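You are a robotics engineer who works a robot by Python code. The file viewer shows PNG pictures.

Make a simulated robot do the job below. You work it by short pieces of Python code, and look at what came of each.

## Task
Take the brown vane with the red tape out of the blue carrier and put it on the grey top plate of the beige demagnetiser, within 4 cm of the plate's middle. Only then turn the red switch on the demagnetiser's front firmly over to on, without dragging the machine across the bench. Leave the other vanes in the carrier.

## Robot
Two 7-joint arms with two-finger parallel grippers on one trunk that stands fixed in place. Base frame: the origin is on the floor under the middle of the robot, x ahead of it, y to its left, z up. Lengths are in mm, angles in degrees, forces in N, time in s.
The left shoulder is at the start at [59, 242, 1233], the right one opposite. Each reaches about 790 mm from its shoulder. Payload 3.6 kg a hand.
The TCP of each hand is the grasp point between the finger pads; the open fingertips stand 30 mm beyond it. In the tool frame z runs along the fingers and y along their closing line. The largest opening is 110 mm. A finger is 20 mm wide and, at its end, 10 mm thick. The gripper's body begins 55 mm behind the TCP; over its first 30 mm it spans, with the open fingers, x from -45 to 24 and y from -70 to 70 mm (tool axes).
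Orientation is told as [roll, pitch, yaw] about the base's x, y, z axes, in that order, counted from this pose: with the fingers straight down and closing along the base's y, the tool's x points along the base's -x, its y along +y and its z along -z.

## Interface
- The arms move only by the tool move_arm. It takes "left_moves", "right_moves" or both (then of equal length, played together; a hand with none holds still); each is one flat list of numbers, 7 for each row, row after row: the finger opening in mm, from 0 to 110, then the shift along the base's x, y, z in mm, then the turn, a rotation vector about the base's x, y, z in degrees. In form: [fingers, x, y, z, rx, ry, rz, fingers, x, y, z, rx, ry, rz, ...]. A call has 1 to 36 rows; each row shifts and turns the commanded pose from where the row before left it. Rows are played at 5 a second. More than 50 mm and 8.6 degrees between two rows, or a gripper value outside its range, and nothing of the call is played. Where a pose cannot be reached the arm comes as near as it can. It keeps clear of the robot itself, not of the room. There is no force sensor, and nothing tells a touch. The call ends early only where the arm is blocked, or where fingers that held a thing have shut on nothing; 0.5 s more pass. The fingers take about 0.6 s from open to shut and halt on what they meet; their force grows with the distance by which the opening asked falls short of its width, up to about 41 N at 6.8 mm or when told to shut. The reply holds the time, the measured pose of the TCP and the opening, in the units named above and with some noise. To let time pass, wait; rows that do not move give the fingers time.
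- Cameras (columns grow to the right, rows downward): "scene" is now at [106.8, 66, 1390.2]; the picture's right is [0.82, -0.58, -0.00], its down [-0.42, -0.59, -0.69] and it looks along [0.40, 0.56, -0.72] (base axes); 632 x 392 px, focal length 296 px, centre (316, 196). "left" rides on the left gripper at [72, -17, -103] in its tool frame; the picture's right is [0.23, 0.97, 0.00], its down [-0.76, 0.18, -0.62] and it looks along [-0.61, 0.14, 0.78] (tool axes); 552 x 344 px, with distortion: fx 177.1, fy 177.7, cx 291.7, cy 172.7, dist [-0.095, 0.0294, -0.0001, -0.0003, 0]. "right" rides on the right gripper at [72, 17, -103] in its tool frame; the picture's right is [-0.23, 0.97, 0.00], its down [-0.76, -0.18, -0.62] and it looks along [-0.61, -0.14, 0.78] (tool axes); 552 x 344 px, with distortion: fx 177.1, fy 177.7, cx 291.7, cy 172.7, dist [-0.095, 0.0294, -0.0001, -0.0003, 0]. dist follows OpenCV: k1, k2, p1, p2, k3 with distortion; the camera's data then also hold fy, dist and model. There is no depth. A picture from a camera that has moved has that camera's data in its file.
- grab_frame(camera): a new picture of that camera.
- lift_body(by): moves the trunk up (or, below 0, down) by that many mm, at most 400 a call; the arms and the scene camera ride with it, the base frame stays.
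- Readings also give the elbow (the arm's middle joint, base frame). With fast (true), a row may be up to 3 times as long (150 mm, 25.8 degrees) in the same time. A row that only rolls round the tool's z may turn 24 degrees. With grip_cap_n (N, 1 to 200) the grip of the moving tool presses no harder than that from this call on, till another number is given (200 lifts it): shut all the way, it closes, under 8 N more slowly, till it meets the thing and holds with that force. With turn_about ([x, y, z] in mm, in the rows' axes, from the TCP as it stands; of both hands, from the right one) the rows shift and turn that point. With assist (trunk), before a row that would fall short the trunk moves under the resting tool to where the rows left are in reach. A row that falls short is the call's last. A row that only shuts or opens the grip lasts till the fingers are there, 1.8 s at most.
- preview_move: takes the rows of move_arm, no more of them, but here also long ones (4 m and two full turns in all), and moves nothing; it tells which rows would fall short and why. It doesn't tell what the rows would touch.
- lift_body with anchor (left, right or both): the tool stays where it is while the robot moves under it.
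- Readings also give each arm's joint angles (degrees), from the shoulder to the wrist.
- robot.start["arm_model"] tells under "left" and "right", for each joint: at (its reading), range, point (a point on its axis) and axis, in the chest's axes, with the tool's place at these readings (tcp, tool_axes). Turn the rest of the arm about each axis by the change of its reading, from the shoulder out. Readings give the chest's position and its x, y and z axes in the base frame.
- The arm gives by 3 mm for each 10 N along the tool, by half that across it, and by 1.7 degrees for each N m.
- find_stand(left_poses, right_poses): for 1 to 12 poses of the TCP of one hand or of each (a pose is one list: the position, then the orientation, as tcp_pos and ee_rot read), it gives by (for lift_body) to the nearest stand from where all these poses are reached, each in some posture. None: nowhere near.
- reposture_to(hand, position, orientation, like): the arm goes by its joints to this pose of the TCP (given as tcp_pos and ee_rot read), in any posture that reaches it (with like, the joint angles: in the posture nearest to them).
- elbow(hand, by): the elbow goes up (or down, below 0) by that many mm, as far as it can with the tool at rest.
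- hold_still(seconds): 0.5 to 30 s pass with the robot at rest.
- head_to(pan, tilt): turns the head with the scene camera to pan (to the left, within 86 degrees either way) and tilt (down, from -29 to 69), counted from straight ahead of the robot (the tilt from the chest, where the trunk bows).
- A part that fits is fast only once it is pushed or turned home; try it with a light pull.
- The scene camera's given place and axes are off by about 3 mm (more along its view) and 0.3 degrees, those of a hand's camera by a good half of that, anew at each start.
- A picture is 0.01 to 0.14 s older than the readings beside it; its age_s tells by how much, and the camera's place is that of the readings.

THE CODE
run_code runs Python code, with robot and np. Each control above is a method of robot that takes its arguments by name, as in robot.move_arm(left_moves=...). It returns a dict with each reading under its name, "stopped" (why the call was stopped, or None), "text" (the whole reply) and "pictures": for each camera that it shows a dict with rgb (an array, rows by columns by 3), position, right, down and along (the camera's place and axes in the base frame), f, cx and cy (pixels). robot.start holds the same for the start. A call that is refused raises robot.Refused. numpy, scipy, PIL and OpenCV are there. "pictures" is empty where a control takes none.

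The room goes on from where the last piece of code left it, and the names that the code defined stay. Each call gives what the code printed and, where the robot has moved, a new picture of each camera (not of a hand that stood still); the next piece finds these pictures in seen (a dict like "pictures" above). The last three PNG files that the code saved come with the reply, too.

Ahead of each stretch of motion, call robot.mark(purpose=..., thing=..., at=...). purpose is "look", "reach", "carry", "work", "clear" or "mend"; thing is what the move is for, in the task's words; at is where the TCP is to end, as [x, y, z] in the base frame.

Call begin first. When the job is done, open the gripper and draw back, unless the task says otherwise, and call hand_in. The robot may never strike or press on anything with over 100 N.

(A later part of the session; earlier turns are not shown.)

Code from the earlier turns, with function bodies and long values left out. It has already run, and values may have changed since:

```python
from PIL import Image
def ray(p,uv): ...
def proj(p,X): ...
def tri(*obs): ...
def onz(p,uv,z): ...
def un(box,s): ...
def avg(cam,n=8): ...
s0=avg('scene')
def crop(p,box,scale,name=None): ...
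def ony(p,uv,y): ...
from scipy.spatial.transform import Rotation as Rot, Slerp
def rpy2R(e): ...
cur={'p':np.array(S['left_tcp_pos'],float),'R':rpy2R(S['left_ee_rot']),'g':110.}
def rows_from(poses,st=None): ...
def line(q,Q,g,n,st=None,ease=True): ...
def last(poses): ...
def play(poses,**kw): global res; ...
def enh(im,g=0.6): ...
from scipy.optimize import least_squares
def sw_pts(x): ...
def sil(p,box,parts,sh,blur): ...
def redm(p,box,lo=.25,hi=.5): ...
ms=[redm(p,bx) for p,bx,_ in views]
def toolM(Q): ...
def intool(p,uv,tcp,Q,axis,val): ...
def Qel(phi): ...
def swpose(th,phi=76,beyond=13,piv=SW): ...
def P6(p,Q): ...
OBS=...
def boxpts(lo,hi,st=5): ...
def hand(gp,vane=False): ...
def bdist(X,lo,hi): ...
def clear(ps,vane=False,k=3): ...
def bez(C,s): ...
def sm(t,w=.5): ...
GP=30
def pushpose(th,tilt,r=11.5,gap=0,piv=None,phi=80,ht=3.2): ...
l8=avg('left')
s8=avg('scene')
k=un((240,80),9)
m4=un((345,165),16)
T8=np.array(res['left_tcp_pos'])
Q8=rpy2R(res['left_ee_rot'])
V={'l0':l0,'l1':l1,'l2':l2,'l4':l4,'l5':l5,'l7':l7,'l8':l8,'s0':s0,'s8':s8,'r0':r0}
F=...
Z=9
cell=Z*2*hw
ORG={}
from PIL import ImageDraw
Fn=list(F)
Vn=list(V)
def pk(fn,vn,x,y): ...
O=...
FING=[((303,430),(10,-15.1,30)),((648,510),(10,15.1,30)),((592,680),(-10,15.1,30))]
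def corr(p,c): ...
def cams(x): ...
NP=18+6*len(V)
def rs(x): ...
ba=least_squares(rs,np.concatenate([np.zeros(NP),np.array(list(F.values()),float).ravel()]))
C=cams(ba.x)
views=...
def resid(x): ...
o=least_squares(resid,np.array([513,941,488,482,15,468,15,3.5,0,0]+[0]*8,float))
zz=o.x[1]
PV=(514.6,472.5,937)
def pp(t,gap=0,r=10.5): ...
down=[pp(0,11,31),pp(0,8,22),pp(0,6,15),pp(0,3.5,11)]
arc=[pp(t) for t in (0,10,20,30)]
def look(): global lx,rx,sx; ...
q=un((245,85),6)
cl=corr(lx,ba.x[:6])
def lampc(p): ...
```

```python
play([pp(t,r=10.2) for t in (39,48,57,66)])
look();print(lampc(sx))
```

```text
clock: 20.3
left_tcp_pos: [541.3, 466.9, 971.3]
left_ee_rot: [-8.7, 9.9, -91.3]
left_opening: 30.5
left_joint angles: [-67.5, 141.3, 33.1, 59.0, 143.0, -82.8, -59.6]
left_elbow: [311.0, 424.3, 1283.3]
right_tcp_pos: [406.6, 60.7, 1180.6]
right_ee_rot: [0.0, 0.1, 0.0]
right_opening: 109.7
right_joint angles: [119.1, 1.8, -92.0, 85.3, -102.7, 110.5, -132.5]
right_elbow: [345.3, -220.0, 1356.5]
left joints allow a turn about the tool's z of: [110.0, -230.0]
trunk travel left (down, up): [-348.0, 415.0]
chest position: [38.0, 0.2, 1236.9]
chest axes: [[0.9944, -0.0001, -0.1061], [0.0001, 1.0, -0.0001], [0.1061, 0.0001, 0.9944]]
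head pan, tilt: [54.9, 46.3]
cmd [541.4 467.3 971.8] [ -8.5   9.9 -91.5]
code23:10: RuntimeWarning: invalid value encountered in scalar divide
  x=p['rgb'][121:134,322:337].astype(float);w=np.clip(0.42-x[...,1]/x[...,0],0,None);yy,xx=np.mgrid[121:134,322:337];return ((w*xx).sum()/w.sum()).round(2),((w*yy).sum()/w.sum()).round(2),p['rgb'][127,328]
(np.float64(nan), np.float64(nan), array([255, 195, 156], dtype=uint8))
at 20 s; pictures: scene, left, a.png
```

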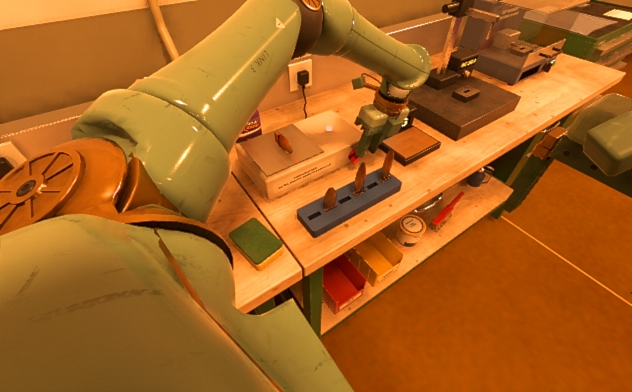

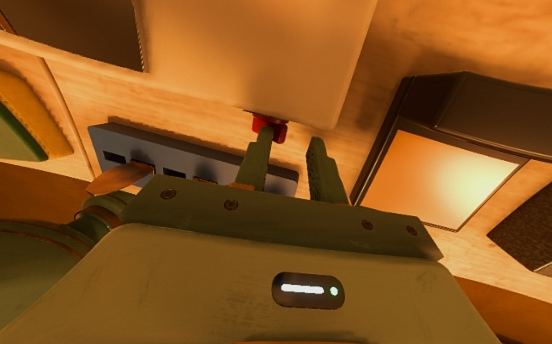

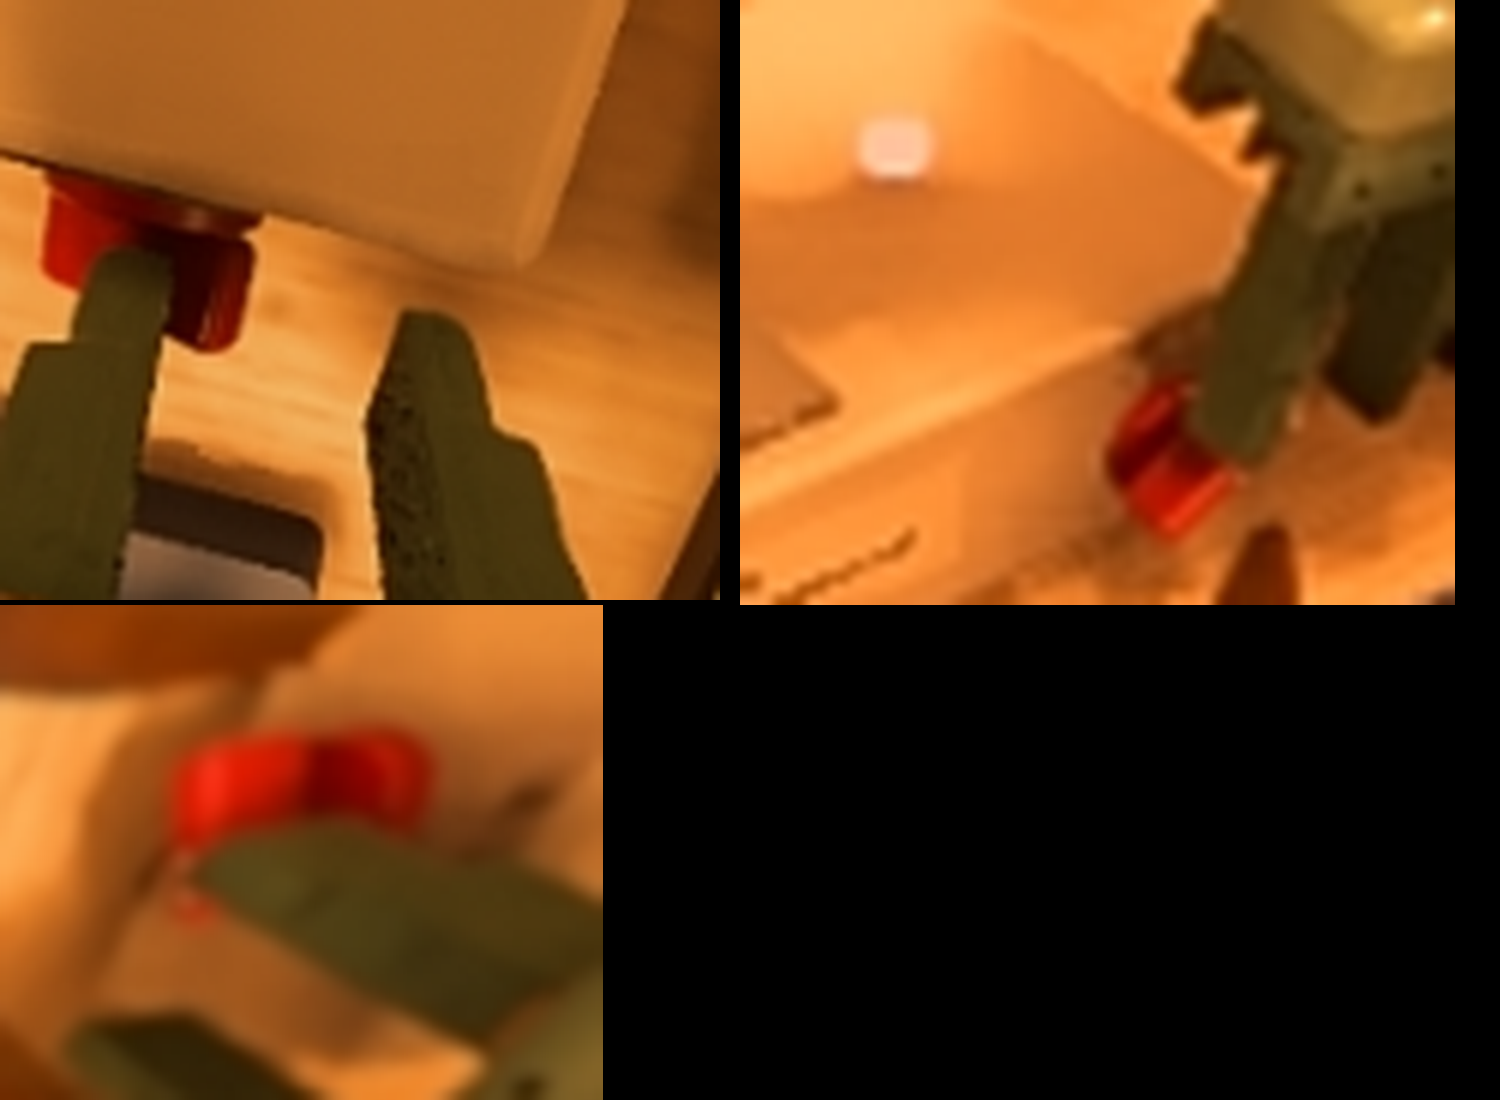

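```python
la,sa,ra=lx,sx,rx
cl=corr(lx,ba.x[:6]);cs=corr(sx,ba.x[6:12])
print('knot',onz(cl,q(278,298),900))
print('disc',[onz(cl,q(*u),937.5) for u in [(47,180),(264,222)]])
print('fin ends',onz(cl,q(42,268),933),onz(cl,q(240,335),941),onz(cl,q(207,335),948.5))
print('finger edge',np.array(res['left_tcp_pos'])+toolM(rpy2R(res['left_ee_rot']))@[0,-15.2,30])
w=un((315,115),11)
print([ony(cs,w(u-740,v),469.5) for u,v in [(1168,522),(1222,468),(1172,542),(1240,482)]])
def overlay(p,box,sc,angs):
    ims=[]
    for A in angs:
        im=crop(p,box,sc);dr=ImageDraw.Draw(im)
        _,fin=sw_pts([515,937.7,490.5,484.8,15,469.3,15,4,A,0]);uv=(np.array([proj(p,X) for X in fin])-box[:2]+.5)*sc
        for i in range(8):
            for bit in (1,2,4):
                if not i&bit: dr.line([*uv[i],*uv[i|bit]],fill=(0,255,255))
        dr.text((3,3),str(A));ims.append(im)
    return ims
W=Image.new('RGB',(1440,1000))
for j,(p,bx,sc) in enumerate([(cl,(248,108,292,148),8),(cs,(342,145,366,168),14),(corr(rx,ba.x[12:18]),(497,78,537,112),9)]):
    for i,im in enumerate(overlay(p,bx,sc,(50,60,70,90))):W.paste(im,(i*360,j*335))
W.save('a.png')
```

```text
knot [533.4 466.2 900. ]
disc [array([499.1, 485.1, 937.5]), array([530.7, 486.8, 937.5])]
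fin ends [498.8 471.  933. ] [531.1 470.9 941. ] [527.2 472.2 948.5]
finger edge [521.84880744 472.04585285 944.35169196]
[array([500. , 469.5, 932.6]), array([514.5, 469.5, 941.1]), array([502. , 469.5, 926. ]), array([520.6, 469.5, 934.3])]
at 20 s; pictures: a.png
```

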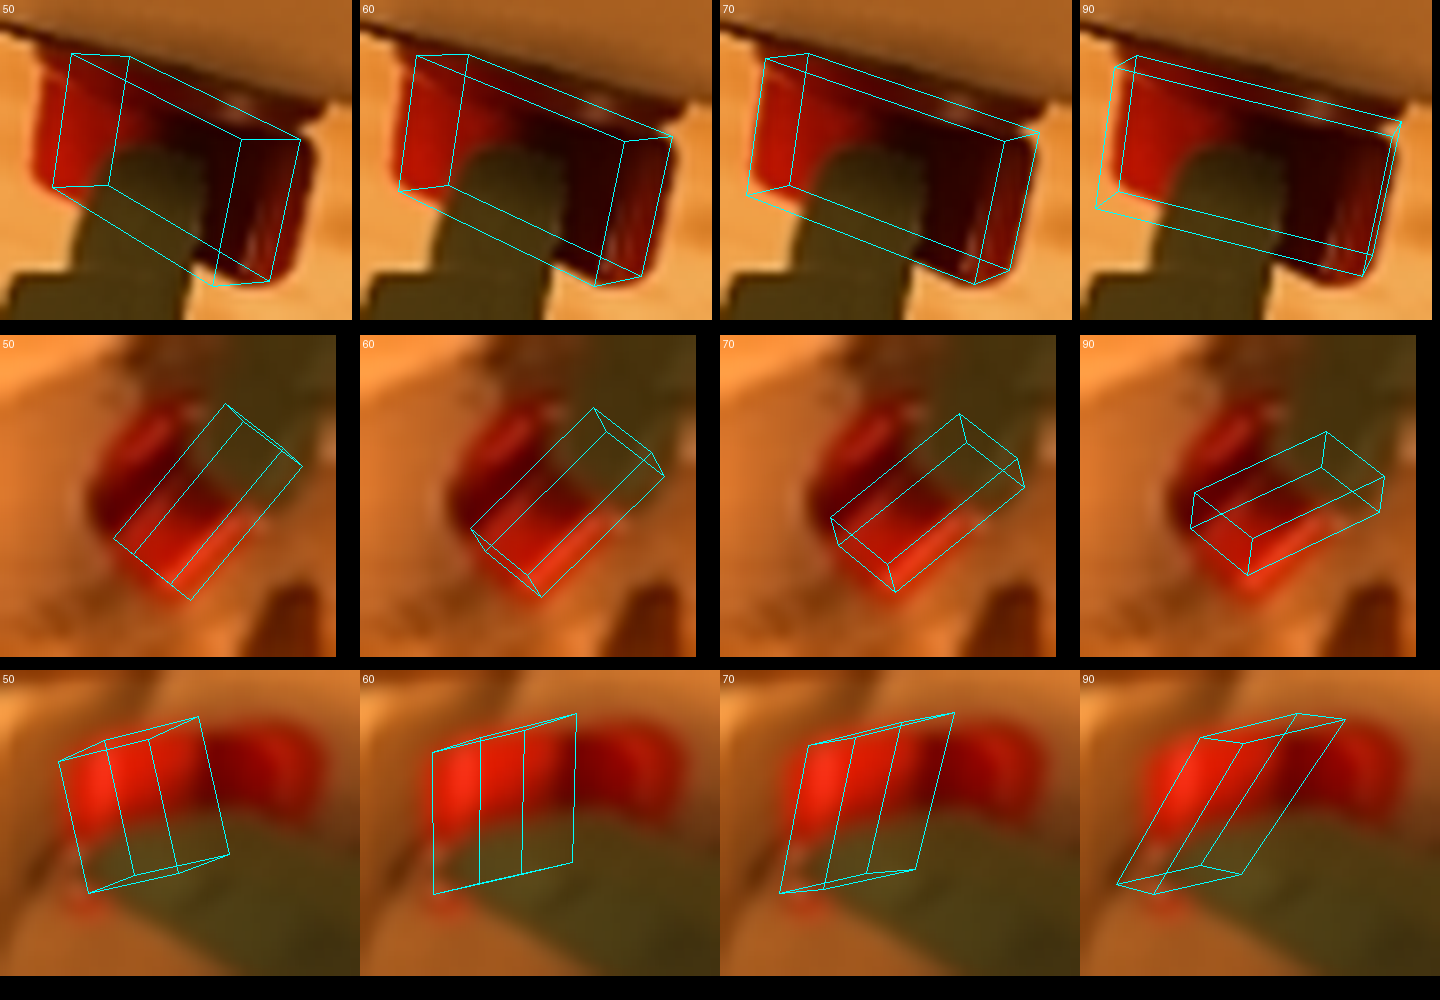

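```python
play([(cur['p']+np.array(dv),cur['R'],GP) for dv in ([.6,0,-2.3],[1.0,0,-4.5])])
look()
cl=corr(lx,ba.x[:6]);cs=corr(sx,ba.x[6:12])
W=Image.new('RGB',(1440,1000))
for j,(p,bx,sc) in enumerate([(cl,(248,108,292,148),8),(cs,(342,145,366,168),14),(corr(rx,ba.x[12:18]),(497,78,537,112),9)]):
    for i,im in enumerate(overlay(p,bx,sc,(50,60,70,90))):W.paste(im,(i*360,j*335))
W.save('b.png')
```

```text
clock: 21.0
left_tcp_pos: [541.7, 466.9, 971.1]
left_ee_rot: [-9.0, 10.1, -91.4]
left_opening: 31.0
left_joint angles: [-67.3, 142.8, 30.6, 58.0, 145.2, -81.9, -60.9]
left_elbow: [310.9, 419.2, 1284.2]
right_tcp_pos: [405.3, 60.5, 1181.9]
right_ee_rot: [0.0, 0.0, 0.0]
right_opening: 109.7
right_joint angles: [119.0, 1.8, -92.0, 85.3, -102.7, 110.5, -132.5]
right_elbow: [345.3, -220.0, 1356.5]
left joints allow a turn about the tool's z of: [110.0, -230.0]
trunk travel left (down, up): [-348.0, 415.0]
chest position: [36.6, 0.9, 1237.8]
chest axes: [[0.9945, 0.0004, -0.1051], [-0.0004, 1.0, 0.0002], [0.1051, -0.0002, 0.9945]]
head pan, tilt: [54.9, 46.3]
cmd [542.4 467.3 967.3] [ -8.5   9.9 -91.5]
at 21 s; pictures: scene, a.png, b.png
```

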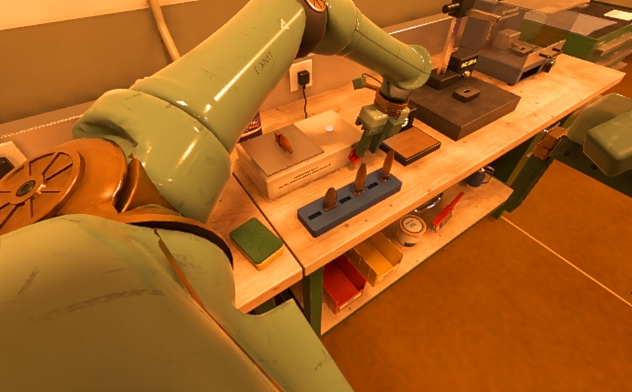

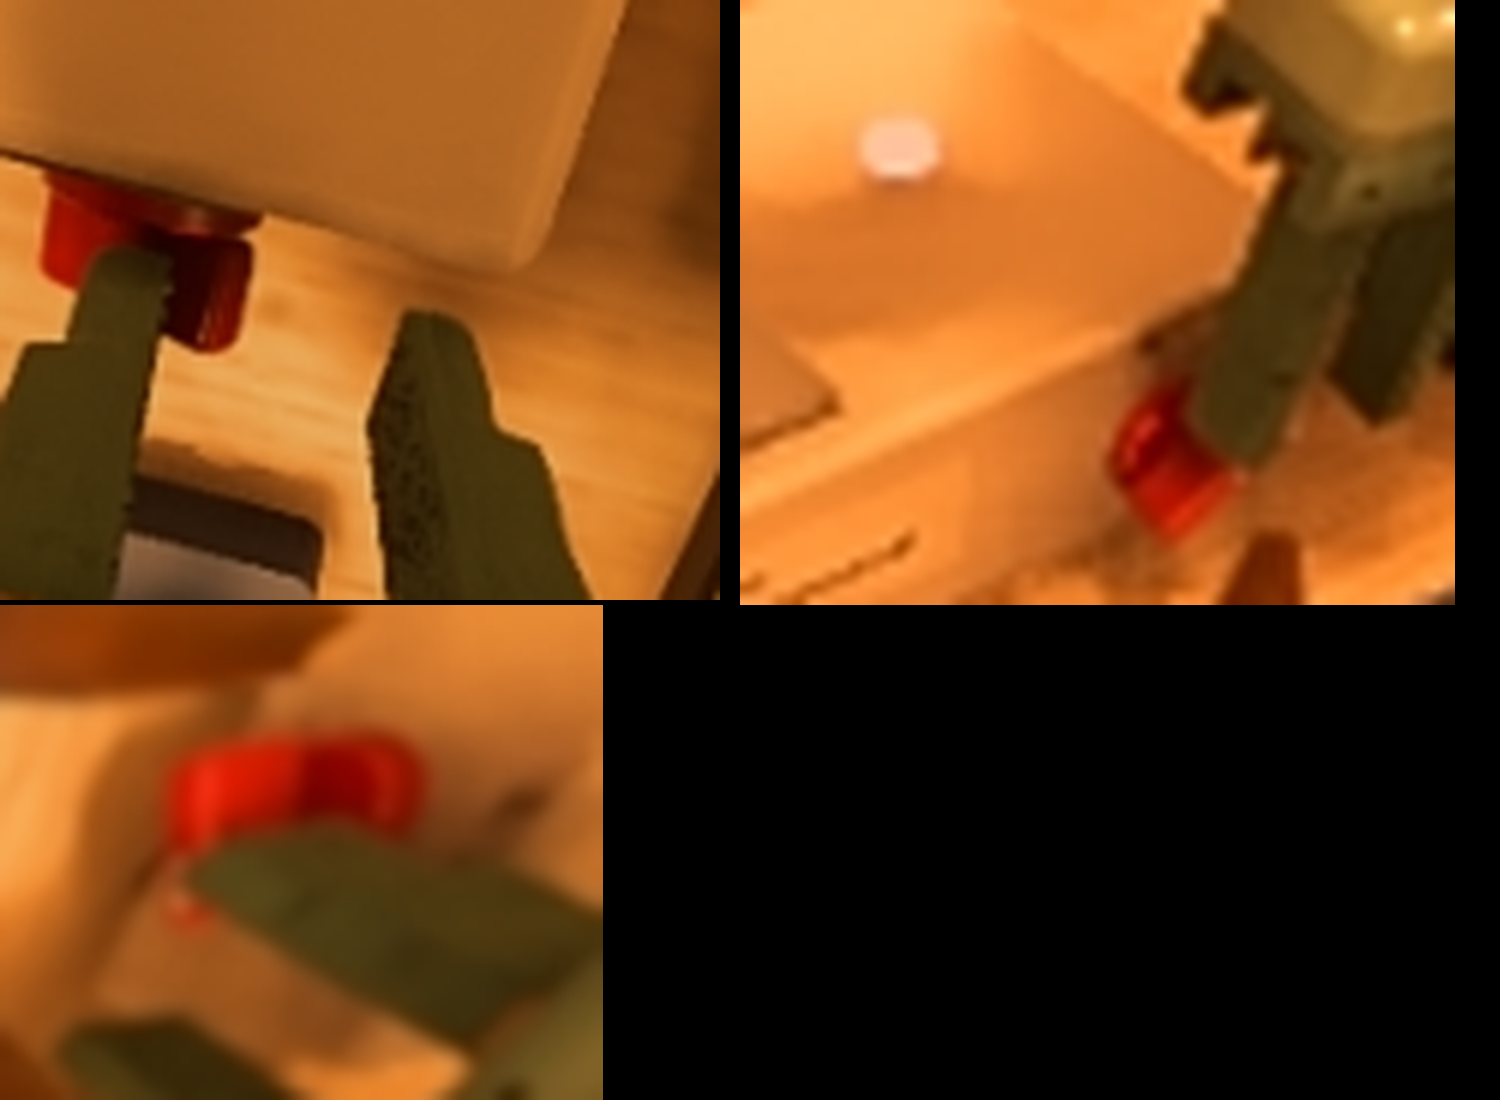

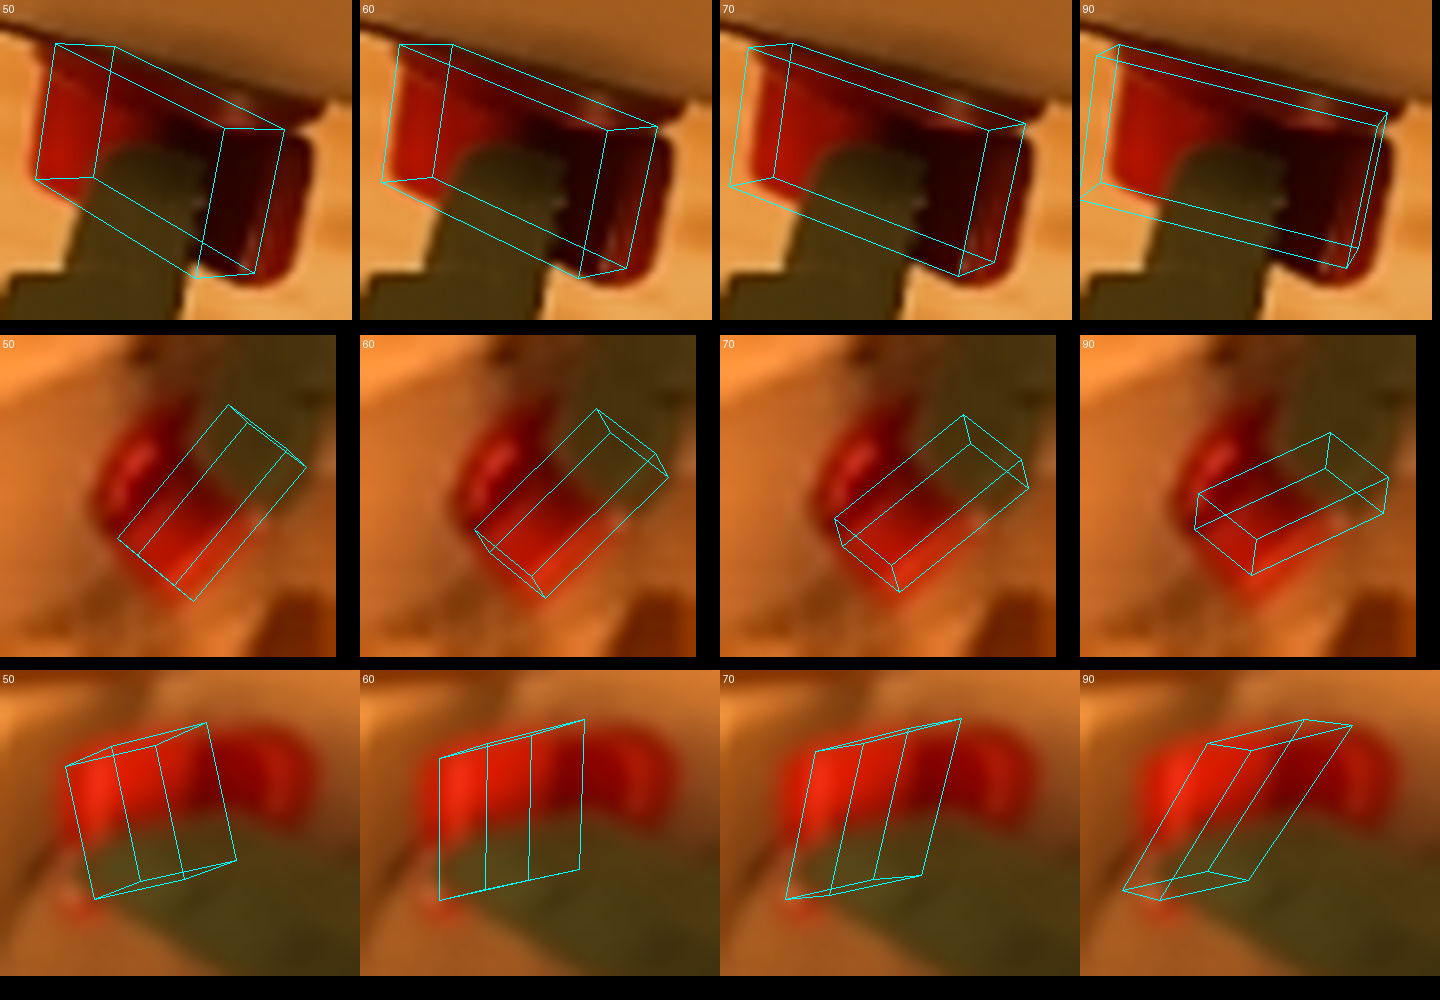

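```python
robot.mark(purpose='clear',thing='red switch on the demagnetiser',at=[520,445,1115])
up=line([520,445,1115],Qel(82),110,7)
up=[(p,Q,gp) for (p,Q,_),gp in zip(up,(30,30,44,62,80,98,110))]
clear(up[:4])
play(up)
s9=avg('scene');l9=avg('left');r9=avg('right')
crop(s9,(225,100,410,240),7,'a.png')
crop(l9,(100,0,360,130),5,'b.png')
cs=corr(s9,ba.x[6:12]);cl=corr(l9,ba.x[:6])
W=Image.new('RGB',(1440,680))
for j,(p,bx,sc) in enumerate([(cs,(342,145,366,168),14),(corr(r9,ba.x[12:18]),(497,78,537,112),9)]):
    for i,im in enumerate(overlay(p,bx,sc,(50,60,70,90))):W.paste(im,(i*360,j*335))
W.save('c.png')
X=ba.x[NP:].reshape(-1,3)
print({n:((proj(cs,X[Fn.index(n)])-[225,100]+.5)*7).round() for n in ('pNR','pFR','pFL','lamp','k1')})
```

```text
0 [540. 465. 982.] [(12, 'f', 'machine'), (25, 'bump', 'v4'), (40, 'body', 'v4')]
1 [ 537.  462. 1002.] [(15, 'f', 'machine'), (44, 'bump', 'v4'), (46, 'f', 'mdisp')]
2 [ 533.  458. 1028.] [(33, 'f', 'machine'), (50, 'f', 'mdisp'), (52, 'f', 'v4')]
3 [ 529.  454. 1055.] [(54, 'f', 'v4'), (58, 'f', 'v3'), (59, 'f', 'machine')]
clock: 22.8
left_tcp_pos: [519.8, 444.9, 1114.7]
left_ee_rot: [0.0, 8.0, -89.7]
left_opening: 109.5
left_joint angles: [-41.0, 133.2, 31.5, 79.5, 141.8, -90.6, -47.7]
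left_elbow: [239.7, 458.5, 1368.9]
right_tcp_pos: [408.2, 61.4, 1180.5]
right_ee_rot: [0.0, 0.1, 0.0]
right_opening: 109.7
right_joint angles: [119.3, 1.8, -91.9, 85.3, -102.6, 110.7, -132.6]
right_elbow: [344.9, -222.0, 1357.9]
left joints allow a turn about the tool's z of: [140.0, -230.0]
trunk travel left (down, up): [-348.0, 415.0]
chest position: [39.7, 0.9, 1235.4]
chest axes: [[0.9942, 0.0, -0.1076], [0.0, 1.0, -0.0003], [0.1076, 0.0003, 0.9942]]
head pan, tilt: [54.9, 46.3]
{'pNR': array([694., 352.]), 'pFR': array([470., 160.]), 'pFL': array([ 96., 298.]), 'lamp': array([728., 195.]), 'k1': array([849., 875.])}
at 23 s; pictures: scene, left, a.png, b.png, c.png
```

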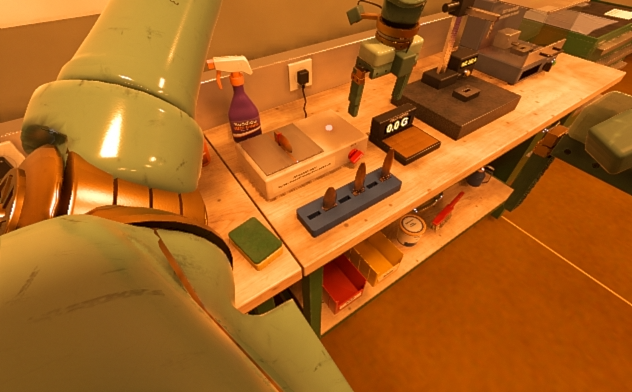

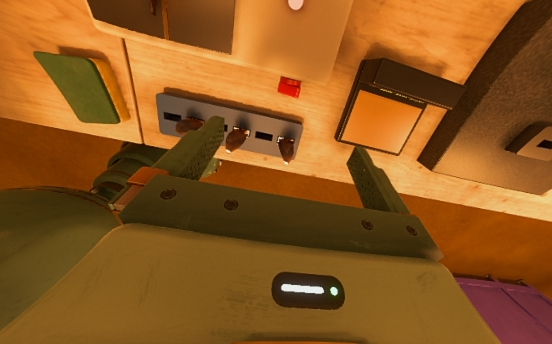

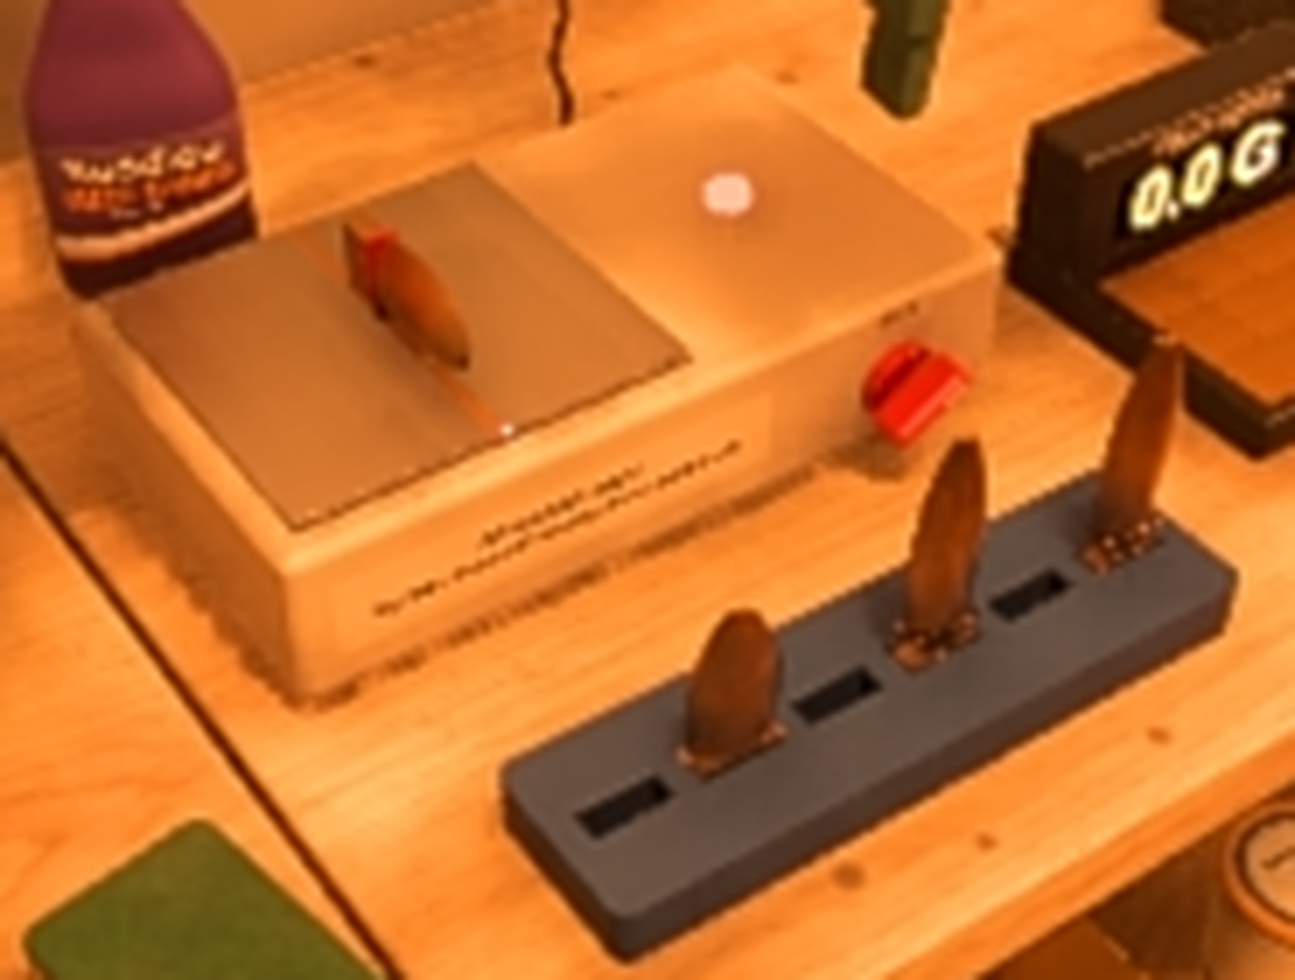

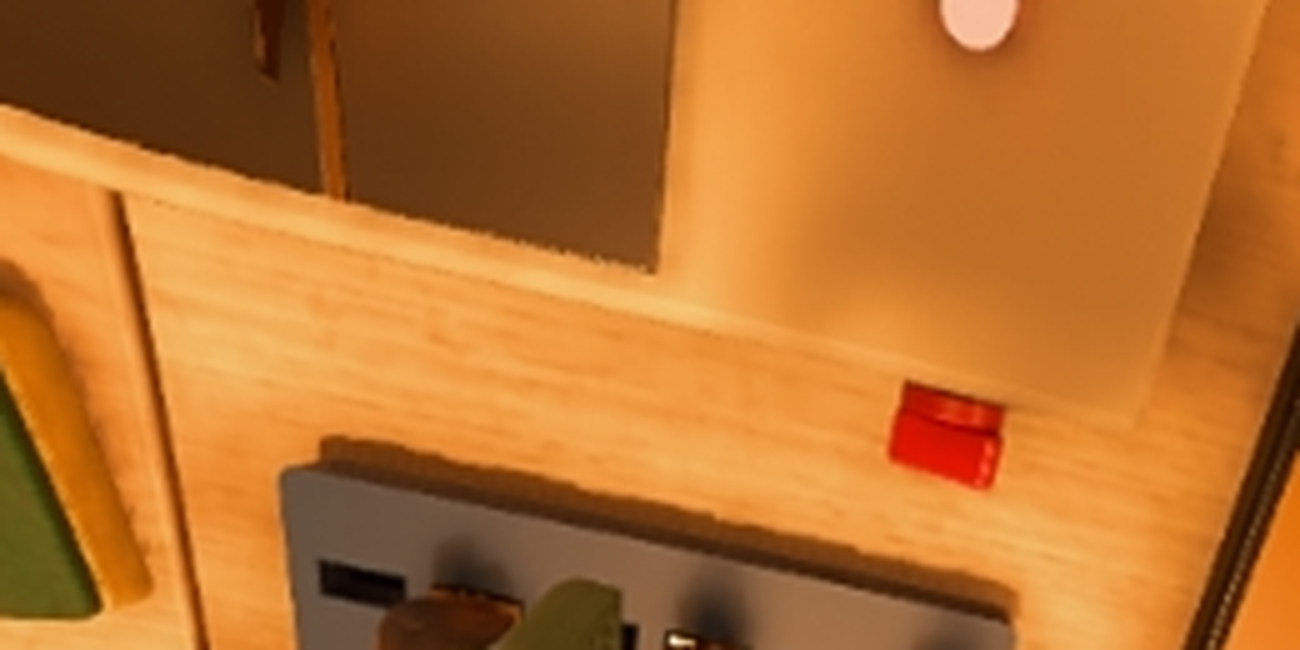

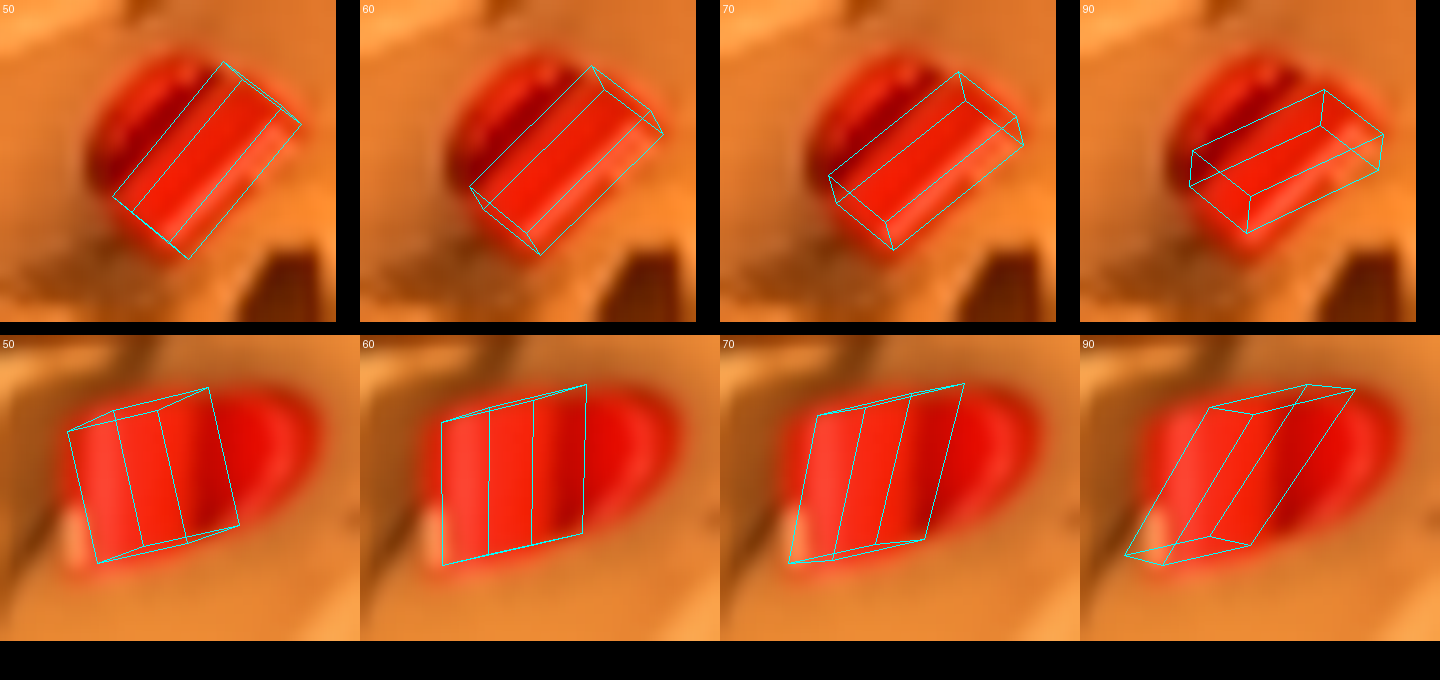

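Request:
hand_in()

```text
Handed in.
```

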